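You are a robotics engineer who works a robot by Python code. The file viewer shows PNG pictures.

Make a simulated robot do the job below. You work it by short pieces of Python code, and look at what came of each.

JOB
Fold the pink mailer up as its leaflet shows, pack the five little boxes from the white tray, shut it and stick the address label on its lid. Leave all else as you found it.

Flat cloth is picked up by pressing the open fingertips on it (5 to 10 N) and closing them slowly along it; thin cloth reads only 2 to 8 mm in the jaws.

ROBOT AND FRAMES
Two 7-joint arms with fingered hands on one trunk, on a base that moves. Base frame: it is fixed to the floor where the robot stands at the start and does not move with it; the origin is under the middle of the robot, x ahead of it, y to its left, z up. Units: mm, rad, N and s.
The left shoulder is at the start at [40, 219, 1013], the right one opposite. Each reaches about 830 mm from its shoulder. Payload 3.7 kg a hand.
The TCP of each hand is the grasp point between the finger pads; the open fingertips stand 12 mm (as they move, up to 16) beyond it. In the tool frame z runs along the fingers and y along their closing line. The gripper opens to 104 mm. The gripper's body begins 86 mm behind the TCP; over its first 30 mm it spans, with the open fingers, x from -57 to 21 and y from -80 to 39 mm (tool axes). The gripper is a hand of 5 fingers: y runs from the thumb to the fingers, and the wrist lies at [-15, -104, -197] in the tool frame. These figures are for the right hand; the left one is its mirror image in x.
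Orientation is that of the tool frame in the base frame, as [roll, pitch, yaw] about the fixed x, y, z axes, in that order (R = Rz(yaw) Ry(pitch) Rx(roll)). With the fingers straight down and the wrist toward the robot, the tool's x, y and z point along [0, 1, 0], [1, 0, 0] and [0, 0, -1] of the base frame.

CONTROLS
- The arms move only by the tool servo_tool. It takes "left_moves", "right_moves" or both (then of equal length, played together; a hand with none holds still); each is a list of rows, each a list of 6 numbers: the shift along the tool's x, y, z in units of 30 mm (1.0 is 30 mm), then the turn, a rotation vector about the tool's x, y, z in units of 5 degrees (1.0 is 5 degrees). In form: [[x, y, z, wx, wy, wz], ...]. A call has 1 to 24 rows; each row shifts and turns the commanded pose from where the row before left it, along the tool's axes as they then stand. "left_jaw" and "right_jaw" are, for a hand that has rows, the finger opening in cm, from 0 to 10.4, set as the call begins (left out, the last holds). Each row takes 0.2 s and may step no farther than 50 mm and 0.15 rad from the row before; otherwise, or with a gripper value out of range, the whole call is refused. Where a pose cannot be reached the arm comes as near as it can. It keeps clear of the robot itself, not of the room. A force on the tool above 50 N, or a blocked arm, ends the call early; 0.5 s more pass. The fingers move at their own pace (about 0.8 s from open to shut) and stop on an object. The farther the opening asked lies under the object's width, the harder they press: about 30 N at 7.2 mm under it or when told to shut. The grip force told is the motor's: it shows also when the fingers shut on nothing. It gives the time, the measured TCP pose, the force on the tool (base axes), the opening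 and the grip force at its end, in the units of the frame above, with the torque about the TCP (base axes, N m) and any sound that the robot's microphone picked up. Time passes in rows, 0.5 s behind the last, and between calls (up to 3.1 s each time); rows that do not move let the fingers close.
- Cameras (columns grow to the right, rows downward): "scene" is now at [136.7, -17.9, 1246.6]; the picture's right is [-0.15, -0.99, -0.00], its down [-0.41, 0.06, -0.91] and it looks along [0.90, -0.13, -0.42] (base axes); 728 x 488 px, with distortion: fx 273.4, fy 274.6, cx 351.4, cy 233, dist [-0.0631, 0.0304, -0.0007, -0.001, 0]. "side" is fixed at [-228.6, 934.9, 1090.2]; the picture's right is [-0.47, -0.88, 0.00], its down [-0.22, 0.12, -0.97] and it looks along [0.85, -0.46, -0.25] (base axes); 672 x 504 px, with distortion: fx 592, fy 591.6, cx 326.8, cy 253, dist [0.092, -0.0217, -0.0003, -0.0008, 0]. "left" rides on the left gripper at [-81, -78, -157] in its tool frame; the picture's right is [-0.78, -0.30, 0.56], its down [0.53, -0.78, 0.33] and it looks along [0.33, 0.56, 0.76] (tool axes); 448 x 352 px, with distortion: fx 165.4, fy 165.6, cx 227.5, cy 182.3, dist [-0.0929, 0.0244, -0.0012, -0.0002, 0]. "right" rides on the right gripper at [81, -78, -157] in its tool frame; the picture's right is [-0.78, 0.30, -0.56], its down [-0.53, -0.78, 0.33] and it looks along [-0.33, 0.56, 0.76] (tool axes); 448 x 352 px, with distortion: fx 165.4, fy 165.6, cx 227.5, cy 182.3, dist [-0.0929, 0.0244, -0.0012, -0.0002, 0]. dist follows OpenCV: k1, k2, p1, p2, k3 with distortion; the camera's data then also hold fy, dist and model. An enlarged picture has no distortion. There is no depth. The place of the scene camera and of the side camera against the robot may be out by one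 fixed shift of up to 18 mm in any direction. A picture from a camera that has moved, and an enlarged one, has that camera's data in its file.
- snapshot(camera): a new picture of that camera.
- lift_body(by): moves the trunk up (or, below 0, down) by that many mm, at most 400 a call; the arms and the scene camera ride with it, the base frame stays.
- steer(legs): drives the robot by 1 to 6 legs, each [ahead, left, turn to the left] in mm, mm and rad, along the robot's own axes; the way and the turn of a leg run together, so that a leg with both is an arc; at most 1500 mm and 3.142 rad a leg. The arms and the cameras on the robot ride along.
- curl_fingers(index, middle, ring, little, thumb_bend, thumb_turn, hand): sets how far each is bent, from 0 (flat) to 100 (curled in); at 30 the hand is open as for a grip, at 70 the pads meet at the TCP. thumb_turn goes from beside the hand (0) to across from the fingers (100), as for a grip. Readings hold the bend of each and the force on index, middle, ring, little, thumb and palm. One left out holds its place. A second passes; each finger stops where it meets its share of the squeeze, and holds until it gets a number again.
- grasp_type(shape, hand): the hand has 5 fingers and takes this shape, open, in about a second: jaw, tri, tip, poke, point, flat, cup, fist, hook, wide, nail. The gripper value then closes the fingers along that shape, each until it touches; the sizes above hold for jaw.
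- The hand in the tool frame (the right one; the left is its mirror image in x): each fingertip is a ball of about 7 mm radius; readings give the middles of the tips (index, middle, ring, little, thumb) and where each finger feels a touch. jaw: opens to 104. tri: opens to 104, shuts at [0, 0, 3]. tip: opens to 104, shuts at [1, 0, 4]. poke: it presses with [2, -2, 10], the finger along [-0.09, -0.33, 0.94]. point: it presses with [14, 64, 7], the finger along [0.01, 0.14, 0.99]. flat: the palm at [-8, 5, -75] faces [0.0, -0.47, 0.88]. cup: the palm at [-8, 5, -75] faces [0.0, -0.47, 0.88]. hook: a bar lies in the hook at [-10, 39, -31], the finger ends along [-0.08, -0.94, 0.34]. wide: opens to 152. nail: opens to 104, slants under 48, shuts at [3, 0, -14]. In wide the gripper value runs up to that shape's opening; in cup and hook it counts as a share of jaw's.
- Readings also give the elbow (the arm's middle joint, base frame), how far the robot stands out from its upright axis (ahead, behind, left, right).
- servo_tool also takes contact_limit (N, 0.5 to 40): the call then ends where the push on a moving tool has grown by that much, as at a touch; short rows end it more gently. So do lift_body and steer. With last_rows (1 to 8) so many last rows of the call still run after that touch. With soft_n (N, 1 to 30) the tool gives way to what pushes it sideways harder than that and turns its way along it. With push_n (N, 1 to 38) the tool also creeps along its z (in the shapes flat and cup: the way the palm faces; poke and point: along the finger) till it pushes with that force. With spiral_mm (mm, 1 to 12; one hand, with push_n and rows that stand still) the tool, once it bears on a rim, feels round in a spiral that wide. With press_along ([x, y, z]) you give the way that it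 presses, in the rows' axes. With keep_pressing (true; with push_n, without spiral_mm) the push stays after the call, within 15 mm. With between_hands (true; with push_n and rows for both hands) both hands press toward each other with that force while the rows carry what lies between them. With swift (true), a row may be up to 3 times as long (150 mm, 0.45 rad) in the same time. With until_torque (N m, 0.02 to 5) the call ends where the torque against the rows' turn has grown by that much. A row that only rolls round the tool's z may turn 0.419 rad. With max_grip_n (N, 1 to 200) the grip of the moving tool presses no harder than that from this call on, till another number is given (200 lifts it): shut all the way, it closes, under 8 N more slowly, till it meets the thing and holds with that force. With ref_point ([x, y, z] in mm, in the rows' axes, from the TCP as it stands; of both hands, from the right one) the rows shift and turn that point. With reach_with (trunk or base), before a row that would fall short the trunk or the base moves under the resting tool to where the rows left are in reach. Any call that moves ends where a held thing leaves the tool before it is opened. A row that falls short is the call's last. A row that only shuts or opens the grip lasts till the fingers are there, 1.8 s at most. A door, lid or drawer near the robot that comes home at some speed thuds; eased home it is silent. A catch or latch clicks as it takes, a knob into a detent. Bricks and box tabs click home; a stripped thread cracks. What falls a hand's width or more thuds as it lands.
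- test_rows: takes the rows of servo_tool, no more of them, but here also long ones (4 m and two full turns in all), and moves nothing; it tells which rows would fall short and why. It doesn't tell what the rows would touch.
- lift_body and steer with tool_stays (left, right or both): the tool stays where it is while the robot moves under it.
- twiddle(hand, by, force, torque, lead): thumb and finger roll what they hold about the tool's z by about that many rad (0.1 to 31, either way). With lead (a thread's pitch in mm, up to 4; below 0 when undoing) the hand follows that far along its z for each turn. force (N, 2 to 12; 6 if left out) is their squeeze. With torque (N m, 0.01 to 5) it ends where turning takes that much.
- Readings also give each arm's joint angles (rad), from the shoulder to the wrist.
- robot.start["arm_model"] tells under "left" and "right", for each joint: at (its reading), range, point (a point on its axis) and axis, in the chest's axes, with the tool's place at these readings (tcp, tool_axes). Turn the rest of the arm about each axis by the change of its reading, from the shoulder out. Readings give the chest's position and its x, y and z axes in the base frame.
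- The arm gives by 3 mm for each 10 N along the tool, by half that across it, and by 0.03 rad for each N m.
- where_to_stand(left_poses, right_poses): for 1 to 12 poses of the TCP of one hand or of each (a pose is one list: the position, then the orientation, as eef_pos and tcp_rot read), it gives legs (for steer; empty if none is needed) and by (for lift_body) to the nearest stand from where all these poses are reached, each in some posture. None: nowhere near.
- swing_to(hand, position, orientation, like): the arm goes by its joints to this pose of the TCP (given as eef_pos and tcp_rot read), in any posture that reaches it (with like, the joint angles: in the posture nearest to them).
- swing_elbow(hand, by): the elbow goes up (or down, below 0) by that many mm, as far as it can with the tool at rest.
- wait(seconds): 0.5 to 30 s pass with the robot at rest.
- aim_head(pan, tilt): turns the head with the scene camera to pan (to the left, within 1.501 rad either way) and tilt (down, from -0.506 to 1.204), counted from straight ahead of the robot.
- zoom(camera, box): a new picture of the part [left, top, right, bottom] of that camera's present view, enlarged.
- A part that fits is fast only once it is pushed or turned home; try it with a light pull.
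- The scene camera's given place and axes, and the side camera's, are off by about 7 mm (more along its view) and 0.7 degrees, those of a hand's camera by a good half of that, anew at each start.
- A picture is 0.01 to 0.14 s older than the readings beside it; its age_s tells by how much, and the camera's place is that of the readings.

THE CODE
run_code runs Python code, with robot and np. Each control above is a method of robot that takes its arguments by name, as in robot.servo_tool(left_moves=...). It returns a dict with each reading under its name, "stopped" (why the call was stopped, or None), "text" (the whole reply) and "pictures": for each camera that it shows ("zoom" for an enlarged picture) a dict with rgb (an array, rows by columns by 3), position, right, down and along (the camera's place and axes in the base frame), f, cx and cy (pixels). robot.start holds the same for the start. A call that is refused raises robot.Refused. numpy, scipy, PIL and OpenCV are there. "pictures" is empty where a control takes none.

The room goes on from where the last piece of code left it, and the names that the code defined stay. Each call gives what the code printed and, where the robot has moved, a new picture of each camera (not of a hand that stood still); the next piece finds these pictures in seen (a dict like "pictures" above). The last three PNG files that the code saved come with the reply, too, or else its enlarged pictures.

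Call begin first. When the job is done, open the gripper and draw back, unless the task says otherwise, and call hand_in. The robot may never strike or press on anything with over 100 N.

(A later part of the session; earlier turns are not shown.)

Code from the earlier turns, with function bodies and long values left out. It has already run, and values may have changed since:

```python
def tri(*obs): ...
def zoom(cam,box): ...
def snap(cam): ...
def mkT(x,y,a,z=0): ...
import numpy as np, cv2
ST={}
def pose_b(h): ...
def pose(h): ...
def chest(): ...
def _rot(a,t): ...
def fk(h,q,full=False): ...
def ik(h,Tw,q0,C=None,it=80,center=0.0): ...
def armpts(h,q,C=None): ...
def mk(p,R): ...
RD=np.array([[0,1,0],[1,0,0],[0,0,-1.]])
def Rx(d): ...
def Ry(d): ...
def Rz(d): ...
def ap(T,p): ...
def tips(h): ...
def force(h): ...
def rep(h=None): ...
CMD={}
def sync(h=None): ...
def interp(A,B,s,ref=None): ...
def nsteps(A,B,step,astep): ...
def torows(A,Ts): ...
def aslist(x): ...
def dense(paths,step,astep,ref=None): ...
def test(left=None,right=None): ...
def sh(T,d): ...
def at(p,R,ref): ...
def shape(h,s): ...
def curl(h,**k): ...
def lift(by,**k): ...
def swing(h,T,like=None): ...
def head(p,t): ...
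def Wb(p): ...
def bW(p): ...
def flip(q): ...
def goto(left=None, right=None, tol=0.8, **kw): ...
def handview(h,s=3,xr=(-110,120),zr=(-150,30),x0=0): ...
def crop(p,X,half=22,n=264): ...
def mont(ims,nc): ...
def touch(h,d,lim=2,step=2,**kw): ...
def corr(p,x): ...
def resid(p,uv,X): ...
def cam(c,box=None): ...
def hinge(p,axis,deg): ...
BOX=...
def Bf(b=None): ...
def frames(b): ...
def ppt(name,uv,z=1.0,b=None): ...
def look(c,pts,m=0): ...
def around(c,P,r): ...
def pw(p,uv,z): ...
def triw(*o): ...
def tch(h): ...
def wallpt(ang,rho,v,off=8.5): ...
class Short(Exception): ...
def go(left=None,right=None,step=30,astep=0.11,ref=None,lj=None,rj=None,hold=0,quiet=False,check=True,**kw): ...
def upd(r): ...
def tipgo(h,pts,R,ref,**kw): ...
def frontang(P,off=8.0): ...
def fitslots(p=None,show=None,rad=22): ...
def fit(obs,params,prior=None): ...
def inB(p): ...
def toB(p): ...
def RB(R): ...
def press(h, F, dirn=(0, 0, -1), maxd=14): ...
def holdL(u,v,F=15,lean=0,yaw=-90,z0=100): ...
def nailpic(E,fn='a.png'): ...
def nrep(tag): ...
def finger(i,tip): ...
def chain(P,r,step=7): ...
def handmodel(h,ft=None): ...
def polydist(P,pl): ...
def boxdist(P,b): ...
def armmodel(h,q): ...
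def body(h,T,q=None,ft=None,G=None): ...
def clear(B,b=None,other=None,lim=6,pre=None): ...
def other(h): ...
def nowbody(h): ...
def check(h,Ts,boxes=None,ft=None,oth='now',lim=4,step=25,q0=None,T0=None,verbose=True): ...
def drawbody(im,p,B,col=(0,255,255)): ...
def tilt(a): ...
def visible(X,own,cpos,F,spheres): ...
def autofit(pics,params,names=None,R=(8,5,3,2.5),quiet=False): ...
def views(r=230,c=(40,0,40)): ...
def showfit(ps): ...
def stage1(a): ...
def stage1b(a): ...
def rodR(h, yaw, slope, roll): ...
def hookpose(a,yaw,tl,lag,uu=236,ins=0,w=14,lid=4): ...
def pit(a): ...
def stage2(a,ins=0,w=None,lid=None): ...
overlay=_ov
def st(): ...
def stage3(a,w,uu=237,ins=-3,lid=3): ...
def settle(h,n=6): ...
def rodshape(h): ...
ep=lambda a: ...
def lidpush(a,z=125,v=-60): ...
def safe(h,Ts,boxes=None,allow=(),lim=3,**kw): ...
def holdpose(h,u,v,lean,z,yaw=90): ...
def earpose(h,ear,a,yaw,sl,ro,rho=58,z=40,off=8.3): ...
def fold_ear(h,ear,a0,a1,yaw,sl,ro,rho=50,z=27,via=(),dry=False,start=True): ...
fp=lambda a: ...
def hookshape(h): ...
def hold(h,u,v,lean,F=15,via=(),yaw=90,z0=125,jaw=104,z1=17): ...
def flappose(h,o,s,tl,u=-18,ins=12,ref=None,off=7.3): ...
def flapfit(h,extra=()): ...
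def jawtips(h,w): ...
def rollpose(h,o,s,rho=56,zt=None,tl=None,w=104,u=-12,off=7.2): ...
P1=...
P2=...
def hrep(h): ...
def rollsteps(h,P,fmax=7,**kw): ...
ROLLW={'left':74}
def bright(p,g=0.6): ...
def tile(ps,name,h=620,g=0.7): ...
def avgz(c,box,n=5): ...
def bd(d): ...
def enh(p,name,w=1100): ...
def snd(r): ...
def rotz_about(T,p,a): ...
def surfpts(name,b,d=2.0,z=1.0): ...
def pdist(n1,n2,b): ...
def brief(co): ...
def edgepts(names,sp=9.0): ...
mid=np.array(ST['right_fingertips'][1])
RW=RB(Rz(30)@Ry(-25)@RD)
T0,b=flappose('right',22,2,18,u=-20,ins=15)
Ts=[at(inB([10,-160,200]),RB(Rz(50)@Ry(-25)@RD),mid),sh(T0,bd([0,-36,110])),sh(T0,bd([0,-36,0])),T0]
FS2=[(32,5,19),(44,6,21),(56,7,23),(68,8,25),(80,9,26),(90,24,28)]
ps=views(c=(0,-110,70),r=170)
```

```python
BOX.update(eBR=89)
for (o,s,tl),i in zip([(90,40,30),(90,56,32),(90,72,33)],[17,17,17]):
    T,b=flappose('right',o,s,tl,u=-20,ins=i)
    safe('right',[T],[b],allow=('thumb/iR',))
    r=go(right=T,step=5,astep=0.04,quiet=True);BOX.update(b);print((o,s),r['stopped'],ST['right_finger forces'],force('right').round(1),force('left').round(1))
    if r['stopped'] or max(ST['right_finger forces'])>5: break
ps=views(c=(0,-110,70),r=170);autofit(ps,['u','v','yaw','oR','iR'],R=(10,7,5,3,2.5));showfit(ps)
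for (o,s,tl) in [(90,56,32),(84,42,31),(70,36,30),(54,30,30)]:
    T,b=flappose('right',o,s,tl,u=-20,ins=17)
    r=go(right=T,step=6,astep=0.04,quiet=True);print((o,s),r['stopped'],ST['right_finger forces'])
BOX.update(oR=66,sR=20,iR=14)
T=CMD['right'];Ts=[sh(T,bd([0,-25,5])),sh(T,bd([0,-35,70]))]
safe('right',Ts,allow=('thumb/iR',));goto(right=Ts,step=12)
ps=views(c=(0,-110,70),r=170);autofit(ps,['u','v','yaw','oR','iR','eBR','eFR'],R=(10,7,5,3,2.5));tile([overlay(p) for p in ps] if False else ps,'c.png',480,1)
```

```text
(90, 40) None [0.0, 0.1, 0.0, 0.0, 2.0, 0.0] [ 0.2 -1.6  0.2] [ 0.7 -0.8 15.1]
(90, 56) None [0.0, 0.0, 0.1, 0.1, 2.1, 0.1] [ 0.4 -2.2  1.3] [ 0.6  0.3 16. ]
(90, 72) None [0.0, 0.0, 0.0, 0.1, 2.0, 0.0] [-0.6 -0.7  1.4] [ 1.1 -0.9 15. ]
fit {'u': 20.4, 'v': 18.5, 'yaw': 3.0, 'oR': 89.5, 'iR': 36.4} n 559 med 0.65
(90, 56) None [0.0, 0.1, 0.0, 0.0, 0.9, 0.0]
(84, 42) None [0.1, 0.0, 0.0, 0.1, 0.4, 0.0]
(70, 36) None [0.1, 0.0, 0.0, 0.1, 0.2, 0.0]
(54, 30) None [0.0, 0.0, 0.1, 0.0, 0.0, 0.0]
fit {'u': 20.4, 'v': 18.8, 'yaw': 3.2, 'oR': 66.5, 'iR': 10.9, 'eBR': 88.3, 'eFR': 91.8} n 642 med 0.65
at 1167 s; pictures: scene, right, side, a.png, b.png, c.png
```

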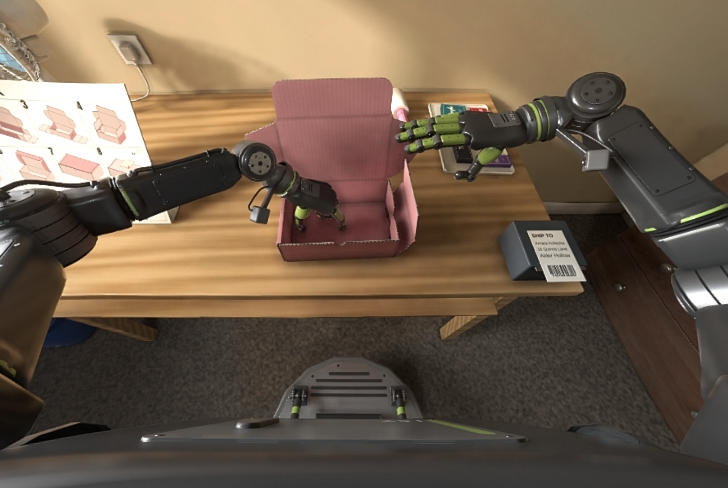

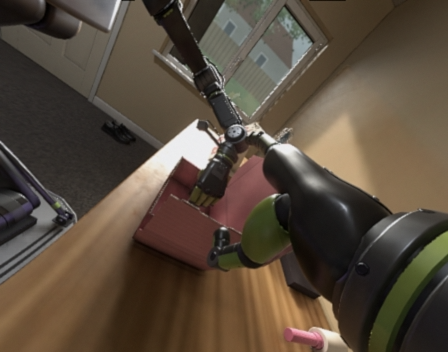

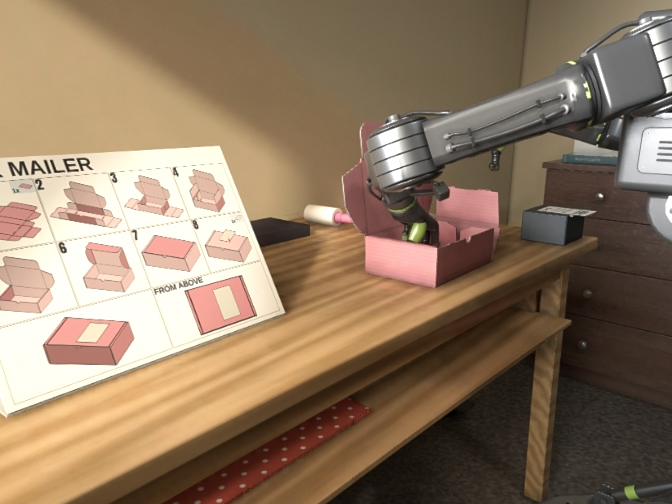

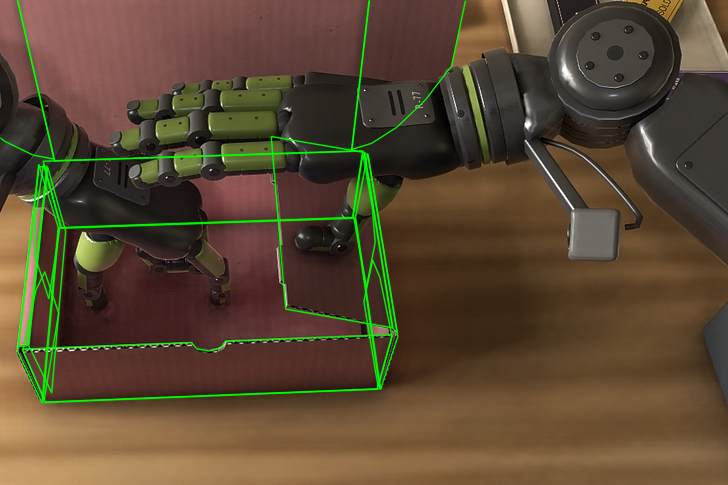

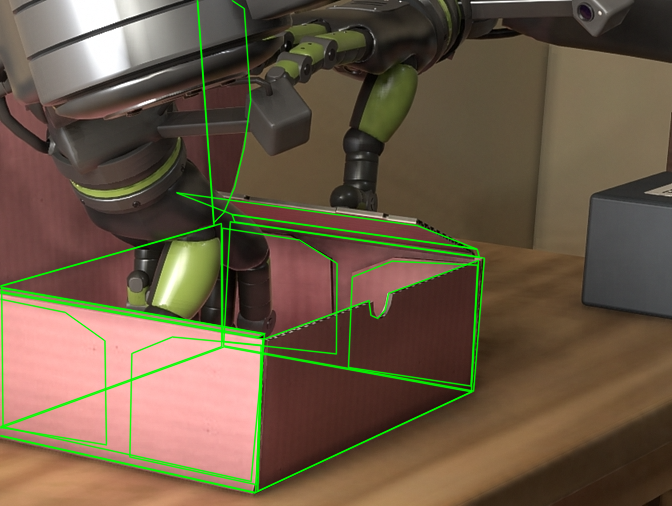

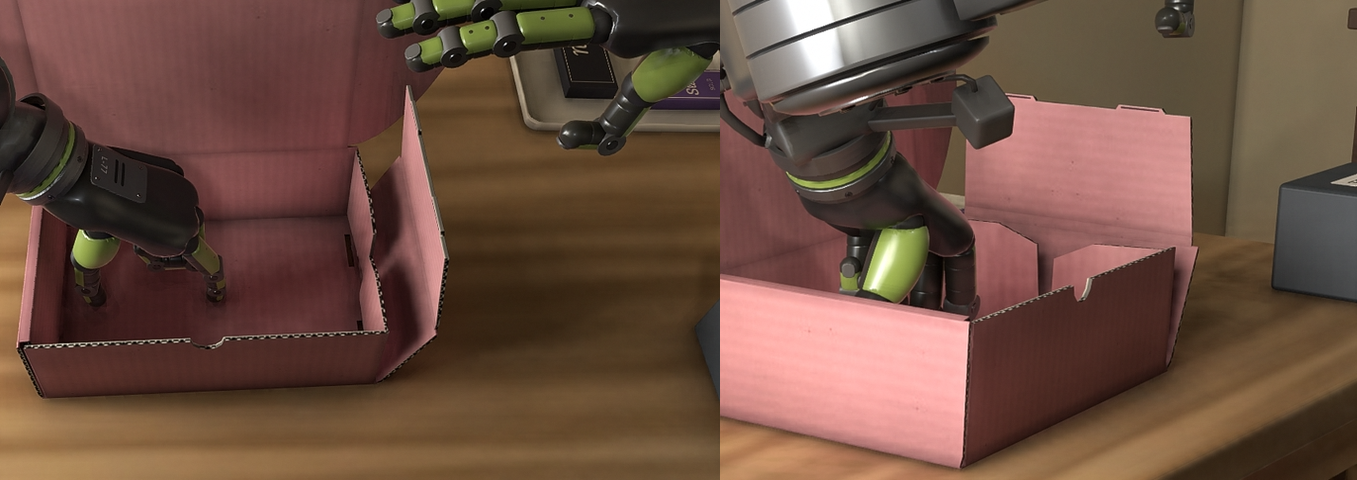

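```python
goto(right=sh(CMD['right'],bd([0,-30,10])))
shape('right','jaw');sync('right');go(right=CMD['right'],rj=104,hold=5,quiet=True,max_grip_n=10);settle('right');print(ST['right_fingertips'])
L1=[rollpose('right',**k) for k in P1]
T0=L1[0][0]
Ts=[sh(T0,bd([0,-25,40]))]+[l[0] for l in L1]
q,res=check('right',Ts,[dict(BOX),dict(BOX)]+[l[1] for l in L1[1:]],lim=9)
Tc,bc,_,_=rollpose('right',o=90,s=76,tl=38,w=74)
L2=[rollpose('right',**k) for k in P2]
qq=q;Tp=L1[-1][0]
for l,k in zip([(Tc,bc,74,38)]+L2,[{'s':76}]+P2):
    qq,res=check('right',[l[0]],[l[1]],ft=jawtips('right',l[2]),lim=7,q0=qq,T0=Tp,verbose=False);Tp=l[0]
    print(k['s'],round(l[2]),round(l[3]),np.round(qq,2),{'/'.join(a):v for a,v in res[0].items() if a[1]!='iR'})
```

```text
[[6.4, 56.9, 3.1], [-11.2, 59.4, 4.8], [-28.6, 59.9, 0.0], [-42.6, 53.5, -16.8], [-0.5, -59.2, 2.6]]
0 q [ 0.81  0.89 -0.7   1.31  2.23 -1.48 -1.43] margin 0.53  {}
1 q [ 0.76  0.84 -0.73  1.31  2.2  -1.41 -1.48] margin 0.56  {}
2 q [ 0.76  0.83 -0.74  1.36  2.18 -1.36 -1.43] margin 0.64  {'index/iR': 2.1, 'middle/iR': -0.9, 'ring/iR': 1.8}
3 q [ 0.75  0.78 -0.76  1.42  2.16 -1.29 -1.38] margin 0.68  {'index/iR': 1.5, 'middle/iR': -1.4, 'ring/iR': 2.0}
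4 q [ 0.73  0.72 -0.78  1.43  2.14 -1.22 -1.38] margin 0.72  {'index/iR': 0.8, 'middle/iR': -1.6, 'ring/iR': 2.8}
5 q [ 0.69  0.69 -0.76  1.4   2.16 -1.22 -1.44] margin 0.7  {'index/iR': 0.3, 'middle/iR': -1.1, 'ring/iR': 3.8}
6 q [ 0.68  0.67 -0.77  1.38  2.15 -1.21 -1.45] margin 0.71  {'index/iR': -0.2, 'middle/iR': -1.0, 'ring/iR': 3.7}
76 74 38 [ 0.68  0.64 -0.77  1.39  2.17 -1.19 -1.45] {'thumb/oR': 4.3}
82 70 37 [ 0.68  0.64 -0.78  1.39  2.15 -1.18 -1.45] {'thumb/eFR': 4.0, 'thumb/oR': -0.2}
90 68 32 [ 0.72  0.65 -0.83  1.43  2.07 -1.15 -1.36] {'thumb/eFR': 4.0, 'thumb/oR': -0.2}
100 65 26 [ 0.77  0.66 -0.89  1.47  1.98 -1.13 -1.28] {'thumb/eFR': 4.1, 'thumb/oR': -0.2}
110 60 22 [ 0.8   0.66 -0.93  1.49  1.92 -1.12 -1.22] {'thumb/eFR': 4.1, 'thumb/oR': -0.2}
120 56 17 [ 0.84  0.66 -0.98  1.5   1.84 -1.12 -1.15] {'thumb/eFR': 4.1, 'thumb/oR': -0.1}
130 49 13 [ 0.86  0.66 -1.01  1.51  1.78 -1.12 -1.1 ] {'thumb/eFR': 4.2, 'thumb/oR': -0.1}
140 43 11 [ 0.88  0.65 -1.04  1.52  1.75 -1.13 -1.07] {'thumb/eFR': 4.2, 'thumb/oR': -0.0}
150 35 9 [ 0.89  0.65 -1.05  1.52  1.72 -1.13 -1.06] {'thumb/eFR': 4.3, 'thumb/oR': 0.0}
158 29 9 [ 0.89  0.66 -1.05  1.51  1.72 -1.14 -1.06] {'thumb/eFR': 4.4, 'thumb/oR': 0.1}
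165 23 7 [ 0.9   0.66 -1.07  1.52  1.69 -1.14 -1.04] {'thumb/eFR': 4.4, 'thumb/oR': 0.2}
171 18 8 [ 0.89  0.66 -1.06  1.51  1.71 -1.14 -1.06] {'thumb/eFR': 4.5, 'thumb/oR': 0.2}
176 13 6 [ 0.9   0.66 -1.07  1.52  1.69 -1.15 -1.04] {'thumb/eFR': 4.5, 'thumb/oR': 0.2}
180 10 5 [ 0.91  0.66 -1.08  1.52  1.68 -1.15 -1.03] {'index/eFR': 3.7, 'middle/eFR': 3.7, 'thumb/eFR': 4.6, 'thumb/oR': 0.3}
at 1172 s; pictures: scene, right, side
```

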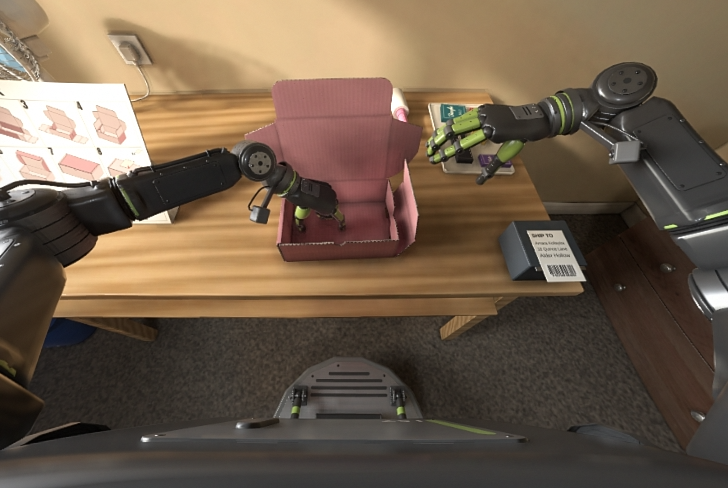

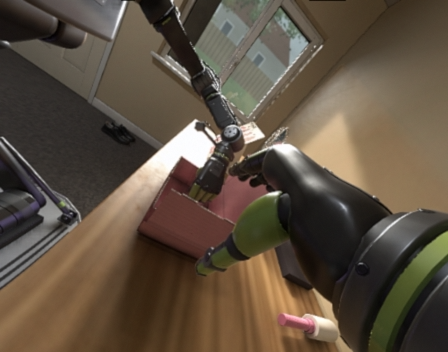

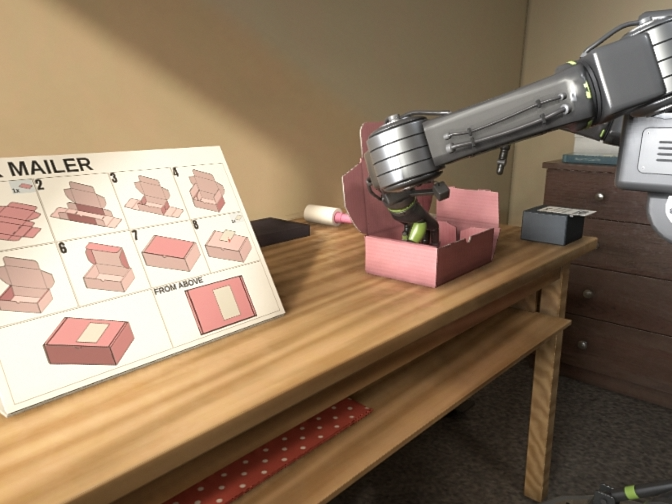

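```python
goto(right=[sh(T0,bd([0,-25,40])),T0],step=10)
for l,k in zip(L1[1:],P1[1:]):
    r=go(right=l[0],step=4,astep=0.04,quiet=True);BOX.update(l[1]);print(k,r['stopped']);hrep('right')
    if r['stopped'] or max(ST['right_finger forces'])>5: raise SystemExit
r=go(right=Tc,rj=74,step=2,astep=0.03,hold=3,quiet=True);hrep('right');BOX.update(bc);ROLLW['right']=74
rollsteps('right',P2[:5])
ps=views(c=(0,-110,70),r=170);autofit(ps,['u','v','yaw','oR','iR'],R=(10,7,5,3,2.5));showfit(ps);hrep('left')
```

```text
{'o': 66, 's': 34, 'tl': 30} None
   tips [[-19.1, -153.4, 132.8], [-1.5, -150.4, 132.6], [-12.4, -254.3, 75.5]] ff [0.0, 0.2, 0.0, 0.0, 0.1, 0.0] w 102.8 F [ 0.4 -0.4  1. ]
{'o': 78, 's': 42, 'tl': 31} None
   tips [[-20.3, -119.8, 136.1], [-2.7, -118.2, 136.2], [-15.4, -220.8, 76.7]] ff [0.0, 0.2, 0.0, 0.0, 0.0, 0.0] w 102.8 F [-0.1 -0.3  0.4]
{'o': 90, 's': 50, 'tl': 33} None
   tips [[-19.4, -85.1, 125.3], [-3.2, -83.7, 126.2], [-14.6, -184.0, 62.6]] ff [0.1, 1.3, 0.0, 0.0, 0.1, 0.0] w 102.7 F [ 0.2 -1.6  0.2]
{'o': 90, 's': 62, 'tl': 36} None
   tips [[-19.8, -76.3, 117.8], [-2.1, -73.0, 118.6], [-14.6, -171.6, 49.8]] ff [0.1, 1.5, 0.1, 0.0, 0.0, 0.1] w 102.8 F [-0.4 -1.9  1.7]
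{'o': 90, 's': 74, 'tl': 36} None
   tips [[-18.9, -70.4, 104.2], [-1.0, -67.6, 106.3], [-14.0, -165.3, 37.6]] ff [0.8, 1.1, 0.0, 0.1, 0.0, 0.1] w 102.8 F [-0.2 -0.2  1.7]
   tips [[-17.9, -66.8, 102.2], [-0.3, -66.1, 101.1], [-11.1, -137.3, 50.1]] ff [0.1, 1.1, 0.0, 0.0, 0.0, 0.1] w 75.3 F [-0.3 -0.8 -0.1]
82 70 None
   tips [[-20.4, -61.6, 98.1], [-3.8, -62.5, 96.9], [-13.1, -131.9, 46.5]] ff [0.1, 1.6, 0.0, 0.0, 0.0, 0.0] w 69.4 F [ 0.6 -0.8  1.8]
90 68 None
   tips [[-18.8, -59.3, 88.9], [-2.6, -60.4, 87.8], [-12.5, -133.0, 44.7]] ff [0.0, 1.7, 0.0, 0.1, 0.0, 0.0] w 70.5 F [ 1.  -0.6  1.2]
100 65 None
   tips [[-18.5, -63.3, 78.3], [-1.5, -62.0, 78.7], [-12.8, -130.5, 47.6]] ff [0.5, 1.0, 0.0, 0.0, 2.9, 0.0] w 59.9 F [ 0.8 -2.4  3.2]
110 60 None
   tips [[-18.5, -62.2, 66.6], [-1.5, -60.9, 66.9], [-12.6, -131.5, 40.8]] ff [1.1, 0.0, 0.3, 0.1, 0.5, 0.0] w 59.9 F [ 0.  -0.2  1.9]
120 56 None
   tips [[-18.3, -66.4, 58.0], [-0.8, -66.4, 58.0], [-11.2, -130.8, 39.7]] ff [1.4, 0.4, 0.1, 0.0, 2.0, 0.0] w 52.2 F [ 0.3 -1.   2.3]
fit {'u': 20.4, 'v': 18.7, 'yaw': 3.0, 'oR': 90.3, 'iR': 37.1} n 510 med 0.56
   tips [[0.5, -5.1, 10.4], [10.0, 43.5, 60.8], [1.1, 85.3, 10.8]] ff [6.6, 0.1, 0.1, 0.0, 9.3, 0.0] w 74.1 F [-0.2 -0.5 16.1]
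at 1193 s; pictures: scene, right, side, a.png, b.png
```

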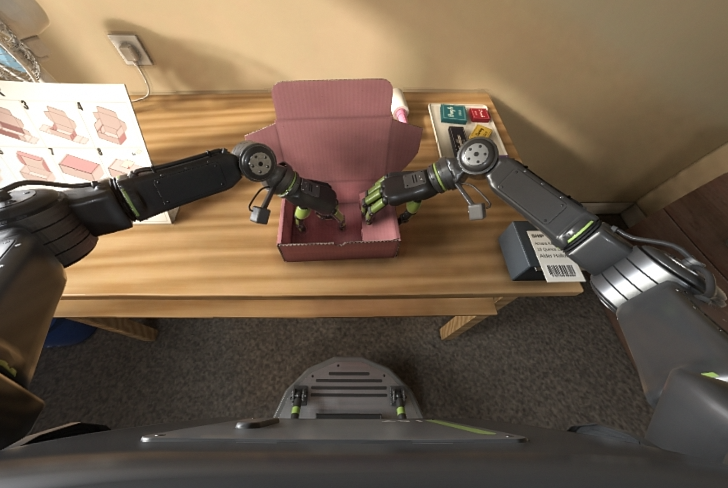

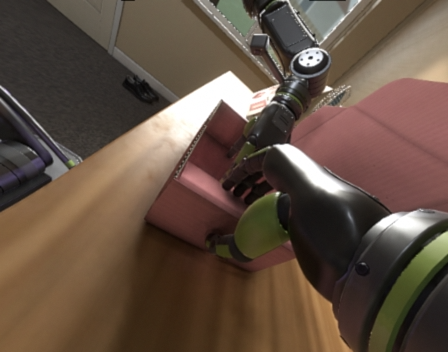

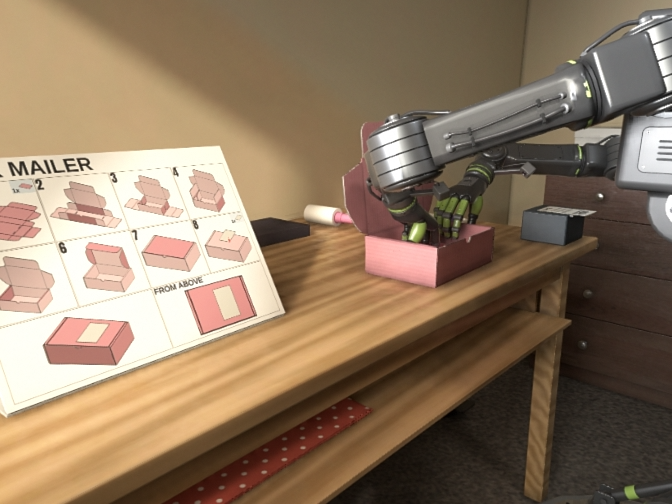

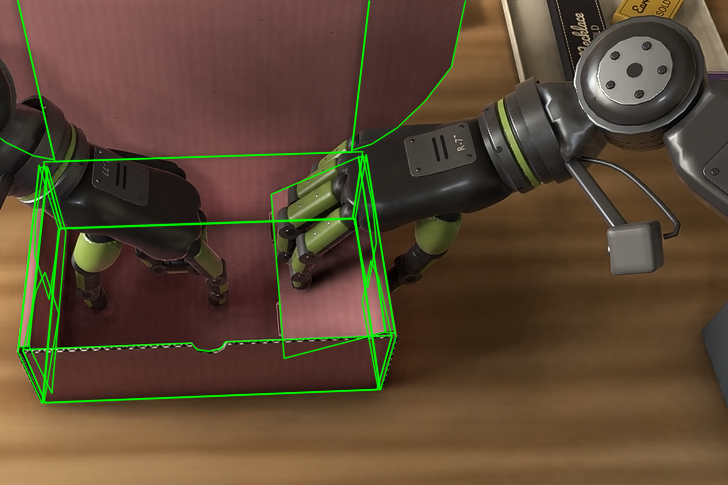

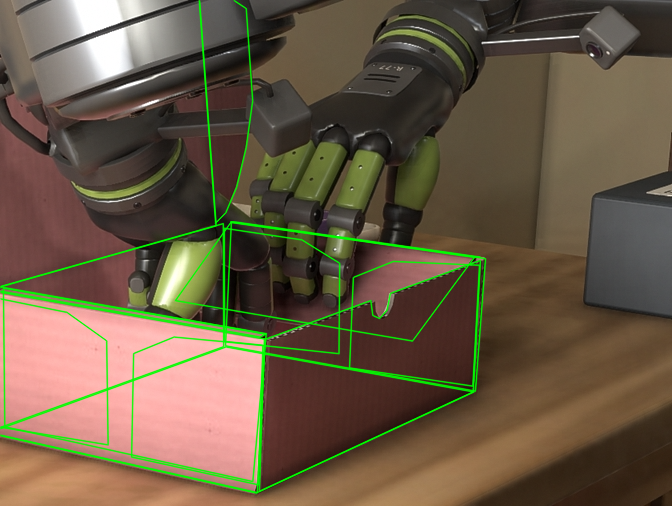

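```python
P3=[dict(o=90,s=130,zt=36,rho=56),dict(o=90,s=140,zt=32,rho=56),dict(o=90,s=150,zt=28,rho=56),dict(o=90,s=158,zt=25,rho=56),dict(o=90,s=163,zt=24,rho=56)]
qq=np.array(ST['right_joint angles']);Tp=pose('right')
for k in P3+[dict(o=90,s=180,zt=23,rho=55)]:
    l=rollpose('right',**k)
    qq,res=check('right',[l[0]],[l[1]],ft=jawtips('right',l[2]),lim=10,q0=qq,T0=Tp,verbose=False);Tp=l[0]
    print(k['s'],round(l[2]),round(l[3]),{'/'.join(a):v for a,v in res[0].items() if a[0] not in('index','middle','ring','little')})
rollsteps('right',P3)
ps=views(c=(0,-110,70),r=170);autofit(ps,['u','v','yaw','oR','iR'],R=(10,7,5,3,2.5));showfit(ps);hrep('left')
```

```text
130 51 13 {'thumb/eFR': 4.2, 'thumb/oR': -0.1}
140 44 10 {'thumb/eFR': 4.2, 'thumb/oR': -0.0}
150 37 8 {'thumb/eFR': 4.3, 'thumb/oR': 0.0}
158 30 7 {'thumb/eFR': 4.4, 'thumb/oR': 0.1}
163 26 6 {'thumb/eFR': 4.4, 'thumb/oR': 0.1}
180 10 3 {'thumb/eFR': 4.6, 'thumb/oR': 0.3, 'thumb/iR': 8.3}
130 51 None
   tips [[-17.7, -69.3, 50.7], [-1.1, -67.2, 51.5], [-11.2, -132.3, 38.0]] ff [1.9, 0.0, 0.1, 0.0, 1.3, 0.0] w 48.2 F [ 0.4 -1.3  2.8]
140 44 None
   tips [[-18.2, -77.0, 40.6], [-1.6, -77.0, 41.0], [-11.8, -130.8, 32.1]] ff [2.0, 0.3, 0.2, 0.1, 2.8, 0.1] w 40.8 F [ 0.5 -2.   3.3]
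150 37 None
   tips [[-19.2, -84.4, 34.1], [-2.0, -81.7, 33.8], [-13.2, -133.0, 28.5]] ff [1.3, 0.0, 0.4, 0.1, 1.4, 0.0] w 32.8 F [-0.4 -0.4  2.2]
158 30 None
   tips [[-19.7, -94.2, 29.5], [-2.4, -92.4, 31.0], [-14.0, -131.3, 26.7]] ff [2.4, 0.0, 0.1, 0.0, 6.5, 0.0] w 28.6 F [ 0.6 -5.   3.1]
163 26 None
   tips [[-19.0, -92.5, 27.1], [-1.6, -91.6, 27.7], [-13.2, -129.2, 25.6]] ff [4.4, 0.6, 0.1, 0.0, 5.6, 0.1] w 25.0 F [ 0.6 -1.4  5.7]
fit {'u': 20.2, 'v': 18.6, 'yaw': 3.0, 'oR': 89.8, 'iR': -48.1} n 492 med 0.61
   tips [[0.4, -4.9, 10.3], [10.0, 43.5, 61.0], [1.1, 85.5, 11.1]] ff [5.5, 0.0, 0.0, 0.0, 10.3, 0.1] w 75.4 F [ 0.7 -0.8 14.6]
at 1199 s; pictures: scene, right, side, a.png, b.png
```

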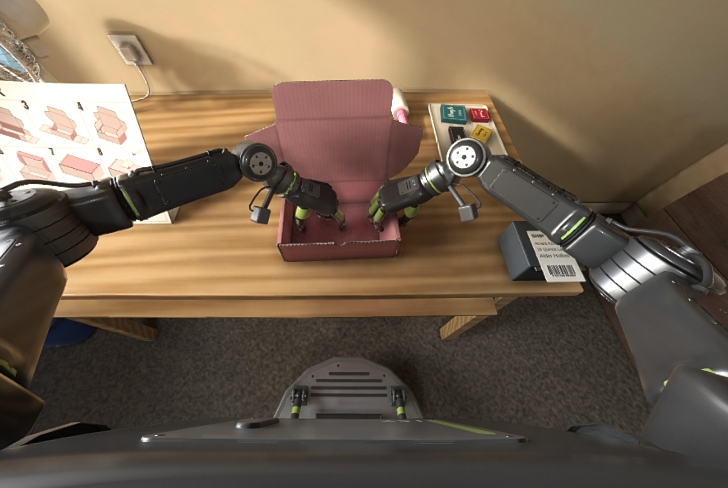

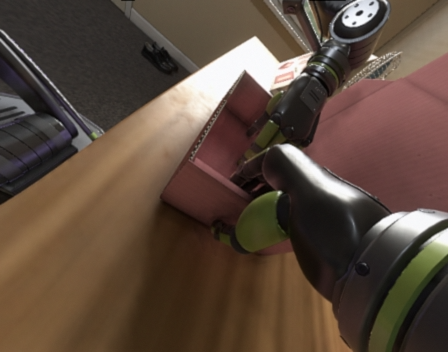

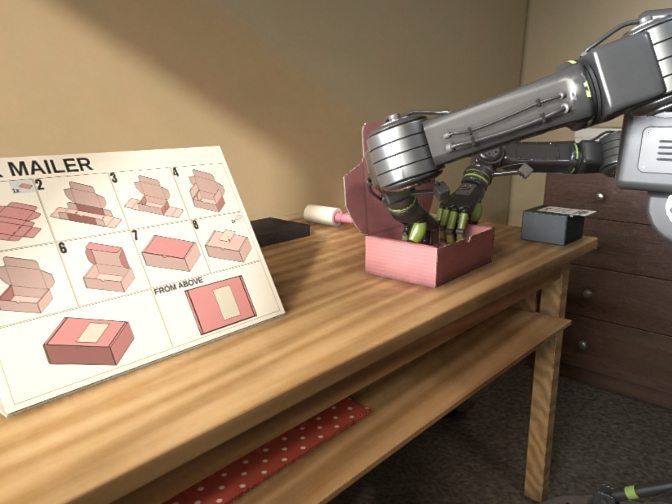

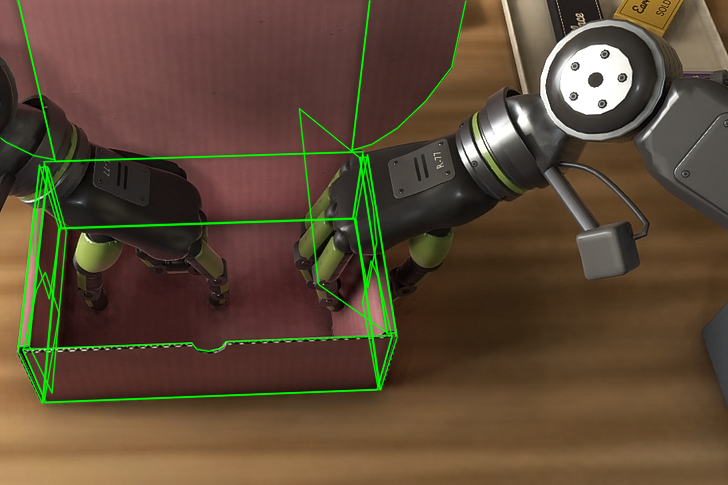

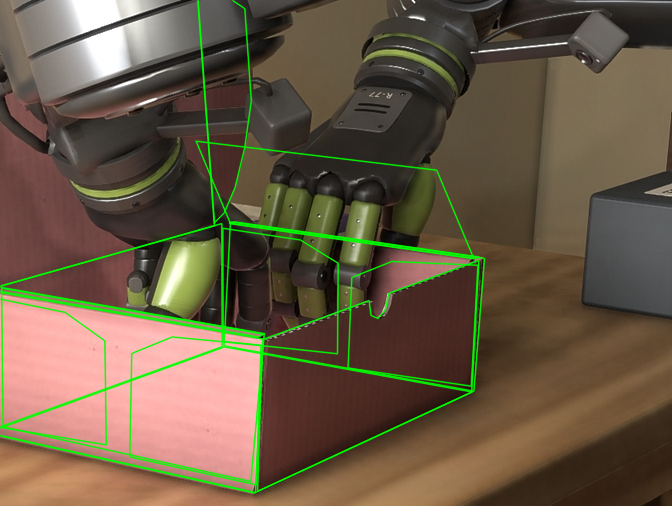

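```python
BOX.update(oR=90,sR=90,iR=71)
r=go(right=sh(CMD['right'],bd([0,-1,4])),step=1.5,rj=0,hold=3,max_grip_n=16,quiet=True);hrep('right')
for g in (22,26,30,30):
    Fb=RB(np.eye(3)).T@force('right')
    d=[0,float(np.clip(Fb[1]*0.6,-4,4)),float(np.clip((Fb[2]+0.3)*0.5,-2,3))]
    r=go(right=sh(CMD['right'],bd(d)),step=1.5,rj=0,hold=4,max_grip_n=g,quiet=True);print(g,np.round(d,1),r['stopped'],snd(r));hrep('right')
    if ST['right_width']<8.5 or snd(r): break
hrep('left')
p=robot.snapshot(camera='left')['pictures']['left'];enh(avgz('left',[130,80,250,180],3),'a.png')
```

```text
tips [[-15.3, -96.1, 29.5], [-0.8, -95.3, 28.1], [-10.7, -130.3, 25.2]] ff [6.6, 2.9, 1.0, 0.0, 12.3, 0.0] w 20.7 F [-1.3 -1.1 -0.1]
22 [ 0.  -0.6  0.1] None []
   tips [[-17.8, -99.6, 29.2], [-1.2, -97.3, 30.5], [-12.7, -128.9, 26.7]] ff [10.1, 3.6, 0.9, 0.6, 18.2, 0.0] w 17.2 F [-0.4 -2.4  0.2]
26 [ 0.  -1.4  0.2] None []
   tips [[-19.1, -103.0, 31.8], [-0.5, -101.5, 31.0], [-12.1, -130.2, 28.6]] ff [10.8, 4.1, 1.8, 0.5, 19.9, 0.1] w 15.6 F [-0.6 -1.9 -0.4]
30 [ 0.  -1.1 -0.1] None []
   tips [[-16.5, -107.0, 28.7], [-3.9, -106.1, 30.5], [-13.1, -124.5, 29.6]] ff [13.6, 5.3, 1.3, 1.3, 23.0, 0.0] w 8.9 F [-1.4 -2.7 -1. ]
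30 [ 0.  -1.6 -0.4] None []
   tips [[-23.0, -109.1, 29.7], [0.4, -109.2, 30.5], [-11.5, -127.5, 27.5]] ff [19.3, 4.3, 2.0, 2.3, 25.2, 0.0] w 7.4 F [ 2.1  2.6 -0.1]
   tips [[1.2, -6.1, 8.5], [10.2, 42.9, 60.4], [1.2, 85.0, 10.6]] ff [5.0, 0.1, 0.0, 0.0, 11.7, 0.0] w 75.9 F [ 0.6 -0.9 16.2]
at 1206 s; pictures: scene, right, side, a.png
```

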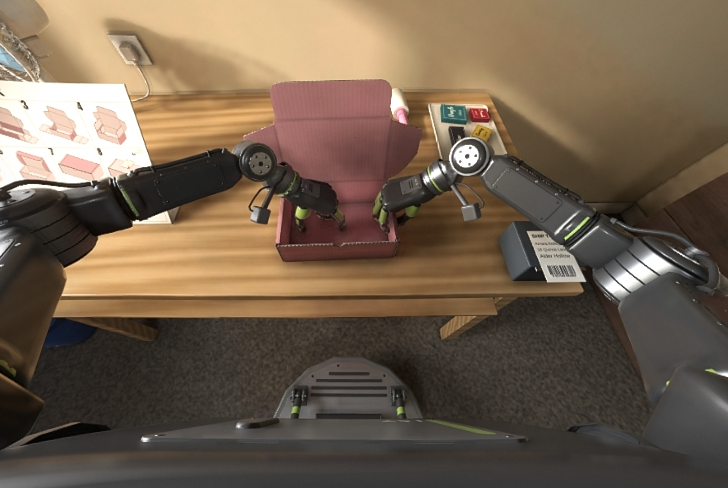

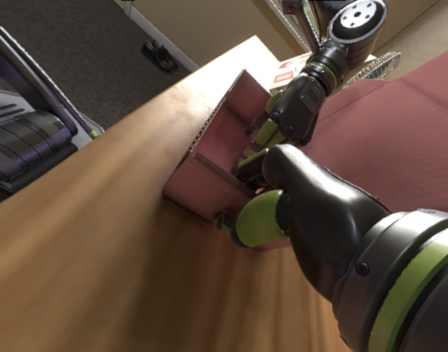

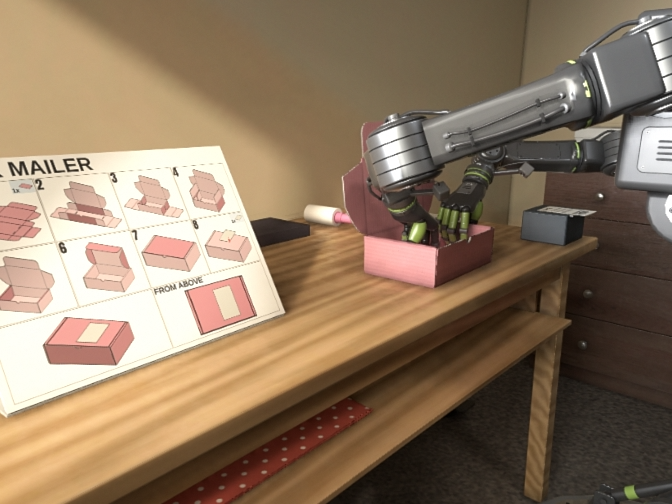

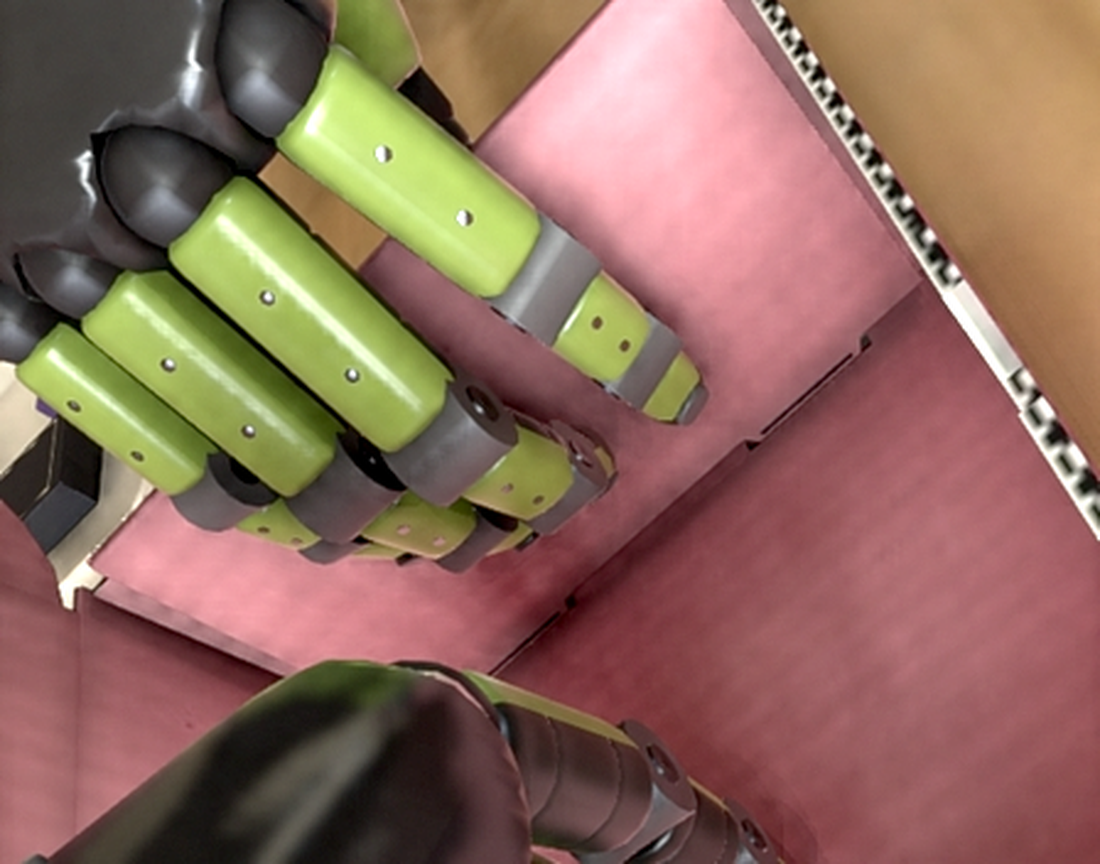

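```python
r=go(right=sh(CMD['right'],bd([0,1,-3])),step=1.5,hold=2,quiet=True);print(snd(r));hrep('right')
r=go(right=CMD['right'],rj=14,hold=4,quiet=True);print(snd(r));hrep('right')
r=go(right=CMD['right'],rj=30,hold=4,quiet=True);print(snd(r));hrep('right')
enh(avgz('left',[175,105,245,165],3),'a.png')
```

```text
[]
   tips [[-19.0, -107.7, 28.6], [-0.6, -108.4, 29.5], [-11.6, -125.5, 27.0]] ff [12.3, 5.9, 3.0, 3.3, 25.4, 0.0] w 7.5 F [-0.4 -0.9  0.4]
  >> heard: click, click
['heard: click, click']
   tips [[-18.2, -107.0, 27.1], [-0.8, -104.6, 27.1], [-12.6, -128.4, 24.9]] ff [1.1, 0.0, 0.7, 0.3, 2.4, 0.1] w 13.4 F [ 0.2 -0.2  0.3]
[]
   tips [[-18.0, -96.1, 28.7], [-1.9, -95.9, 28.9], [-12.0, -140.7, 25.6]] ff [0.1, 0.1, 0.0, 0.0, 0.0, 0.1] w 29.6 F [-0.3  0.9  0.3]
at 1212 s; pictures: scene, right, left, side, a.png
```

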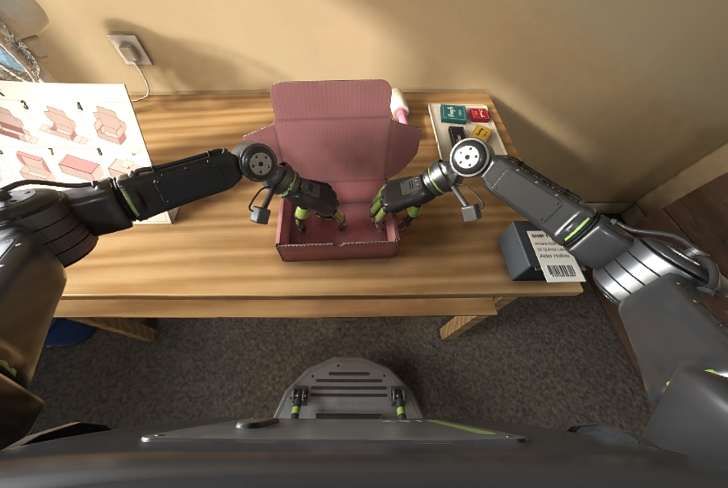

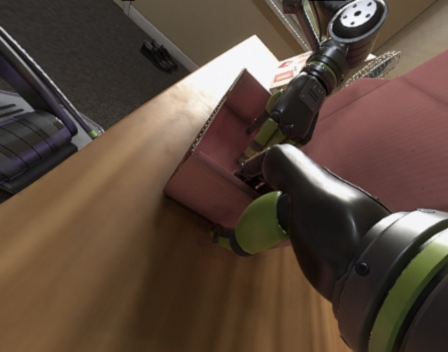

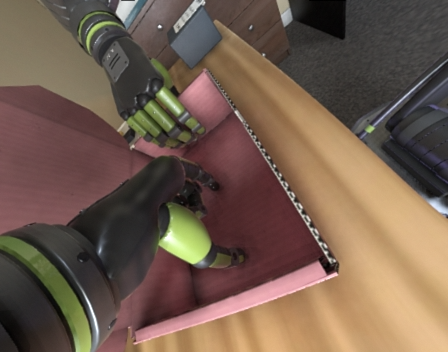

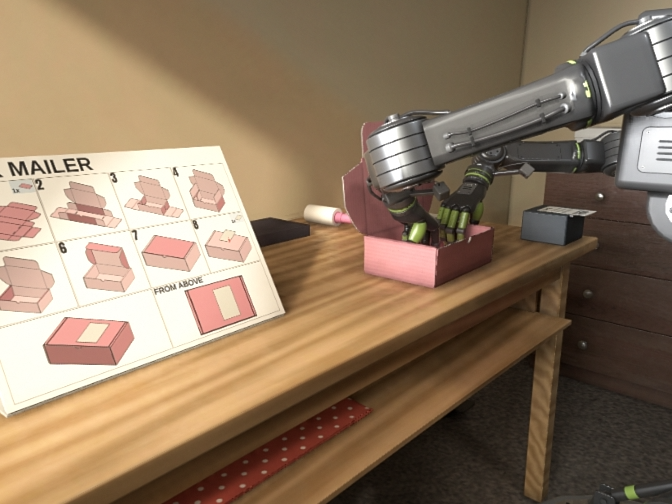

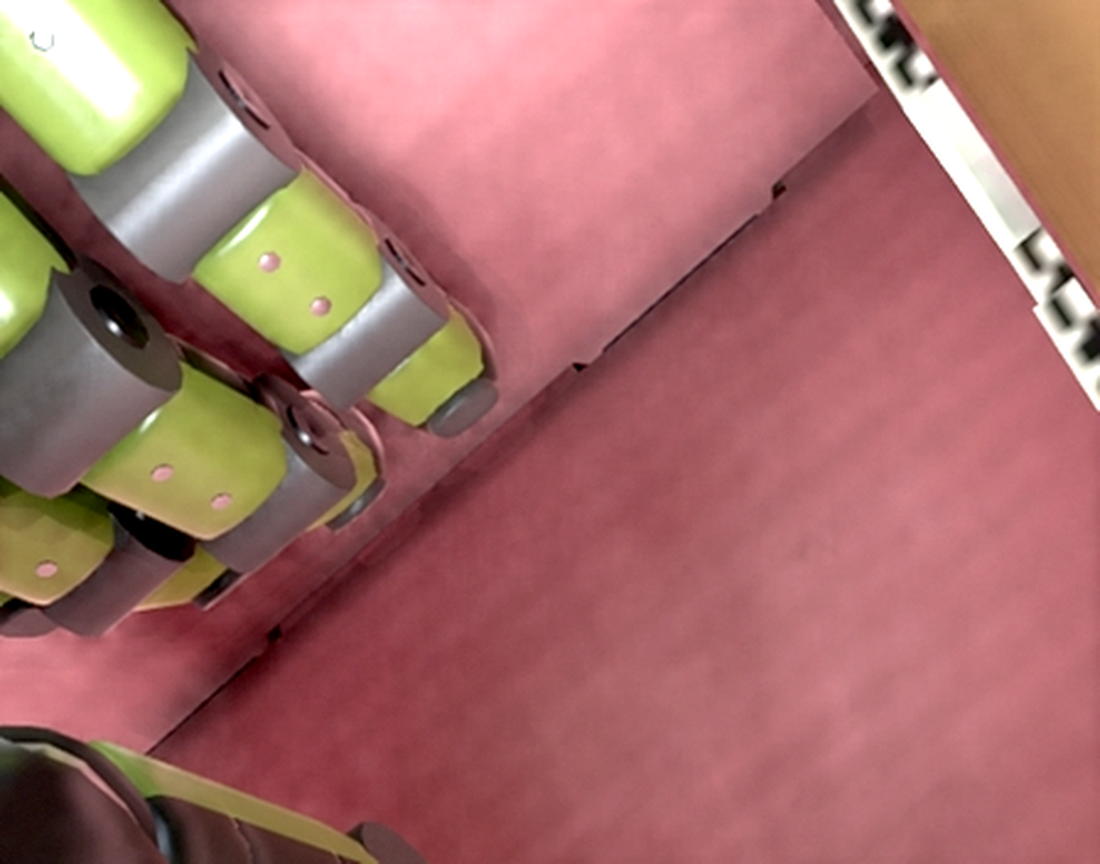

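```python
BOX.update(oR=90,sR=85,iR=95)
sync('right')
r=go(right=CMD['right'],rj=56,hold=3,quiet=True,max_grip_n=10)
T=CMD['right'];r=go(right=[sh(T,bd([0,0,30])),sh(T,bd([0,0,100]))],step=15,quiet=True);print(r['stopped'])
r=go(left=sh(CMD['left'],[0,0,20]),step=10,quiet=True);sync('left')
r=go(left=sh(CMD['left'],[0,0,115]),step=15,quiet=True);print(r['stopped'])
sync('left');sync('right')
goto(left=sh(CMD['left'],bd([-40,170,50])),right=sh(CMD['right'],bd([-90,-110,110])))
ps=views()
autofit(ps,['u','v','yaw','front','back','lid','wL','wR','tuck','oR','oL'])
showfit(ps)
p=robot.zoom(camera='side',box=[0,215,290,400])['pictures']['zoom'];tile([p],'c.png',900,1)
```

```text
None
None
fit {'u': 20.7, 'v': 22.2, 'yaw': 2.9, 'front': 88.9, 'back': 85.7, 'lid': -2.5, 'wL': 1.6, 'wR': -3.2, 'tuck': 26.5, 'oR': 88.9, 'oL': 90.1} n 815 med 0.5
at 1222 s; pictures: scene, right, left, side, a.png, b.png, c.png
```

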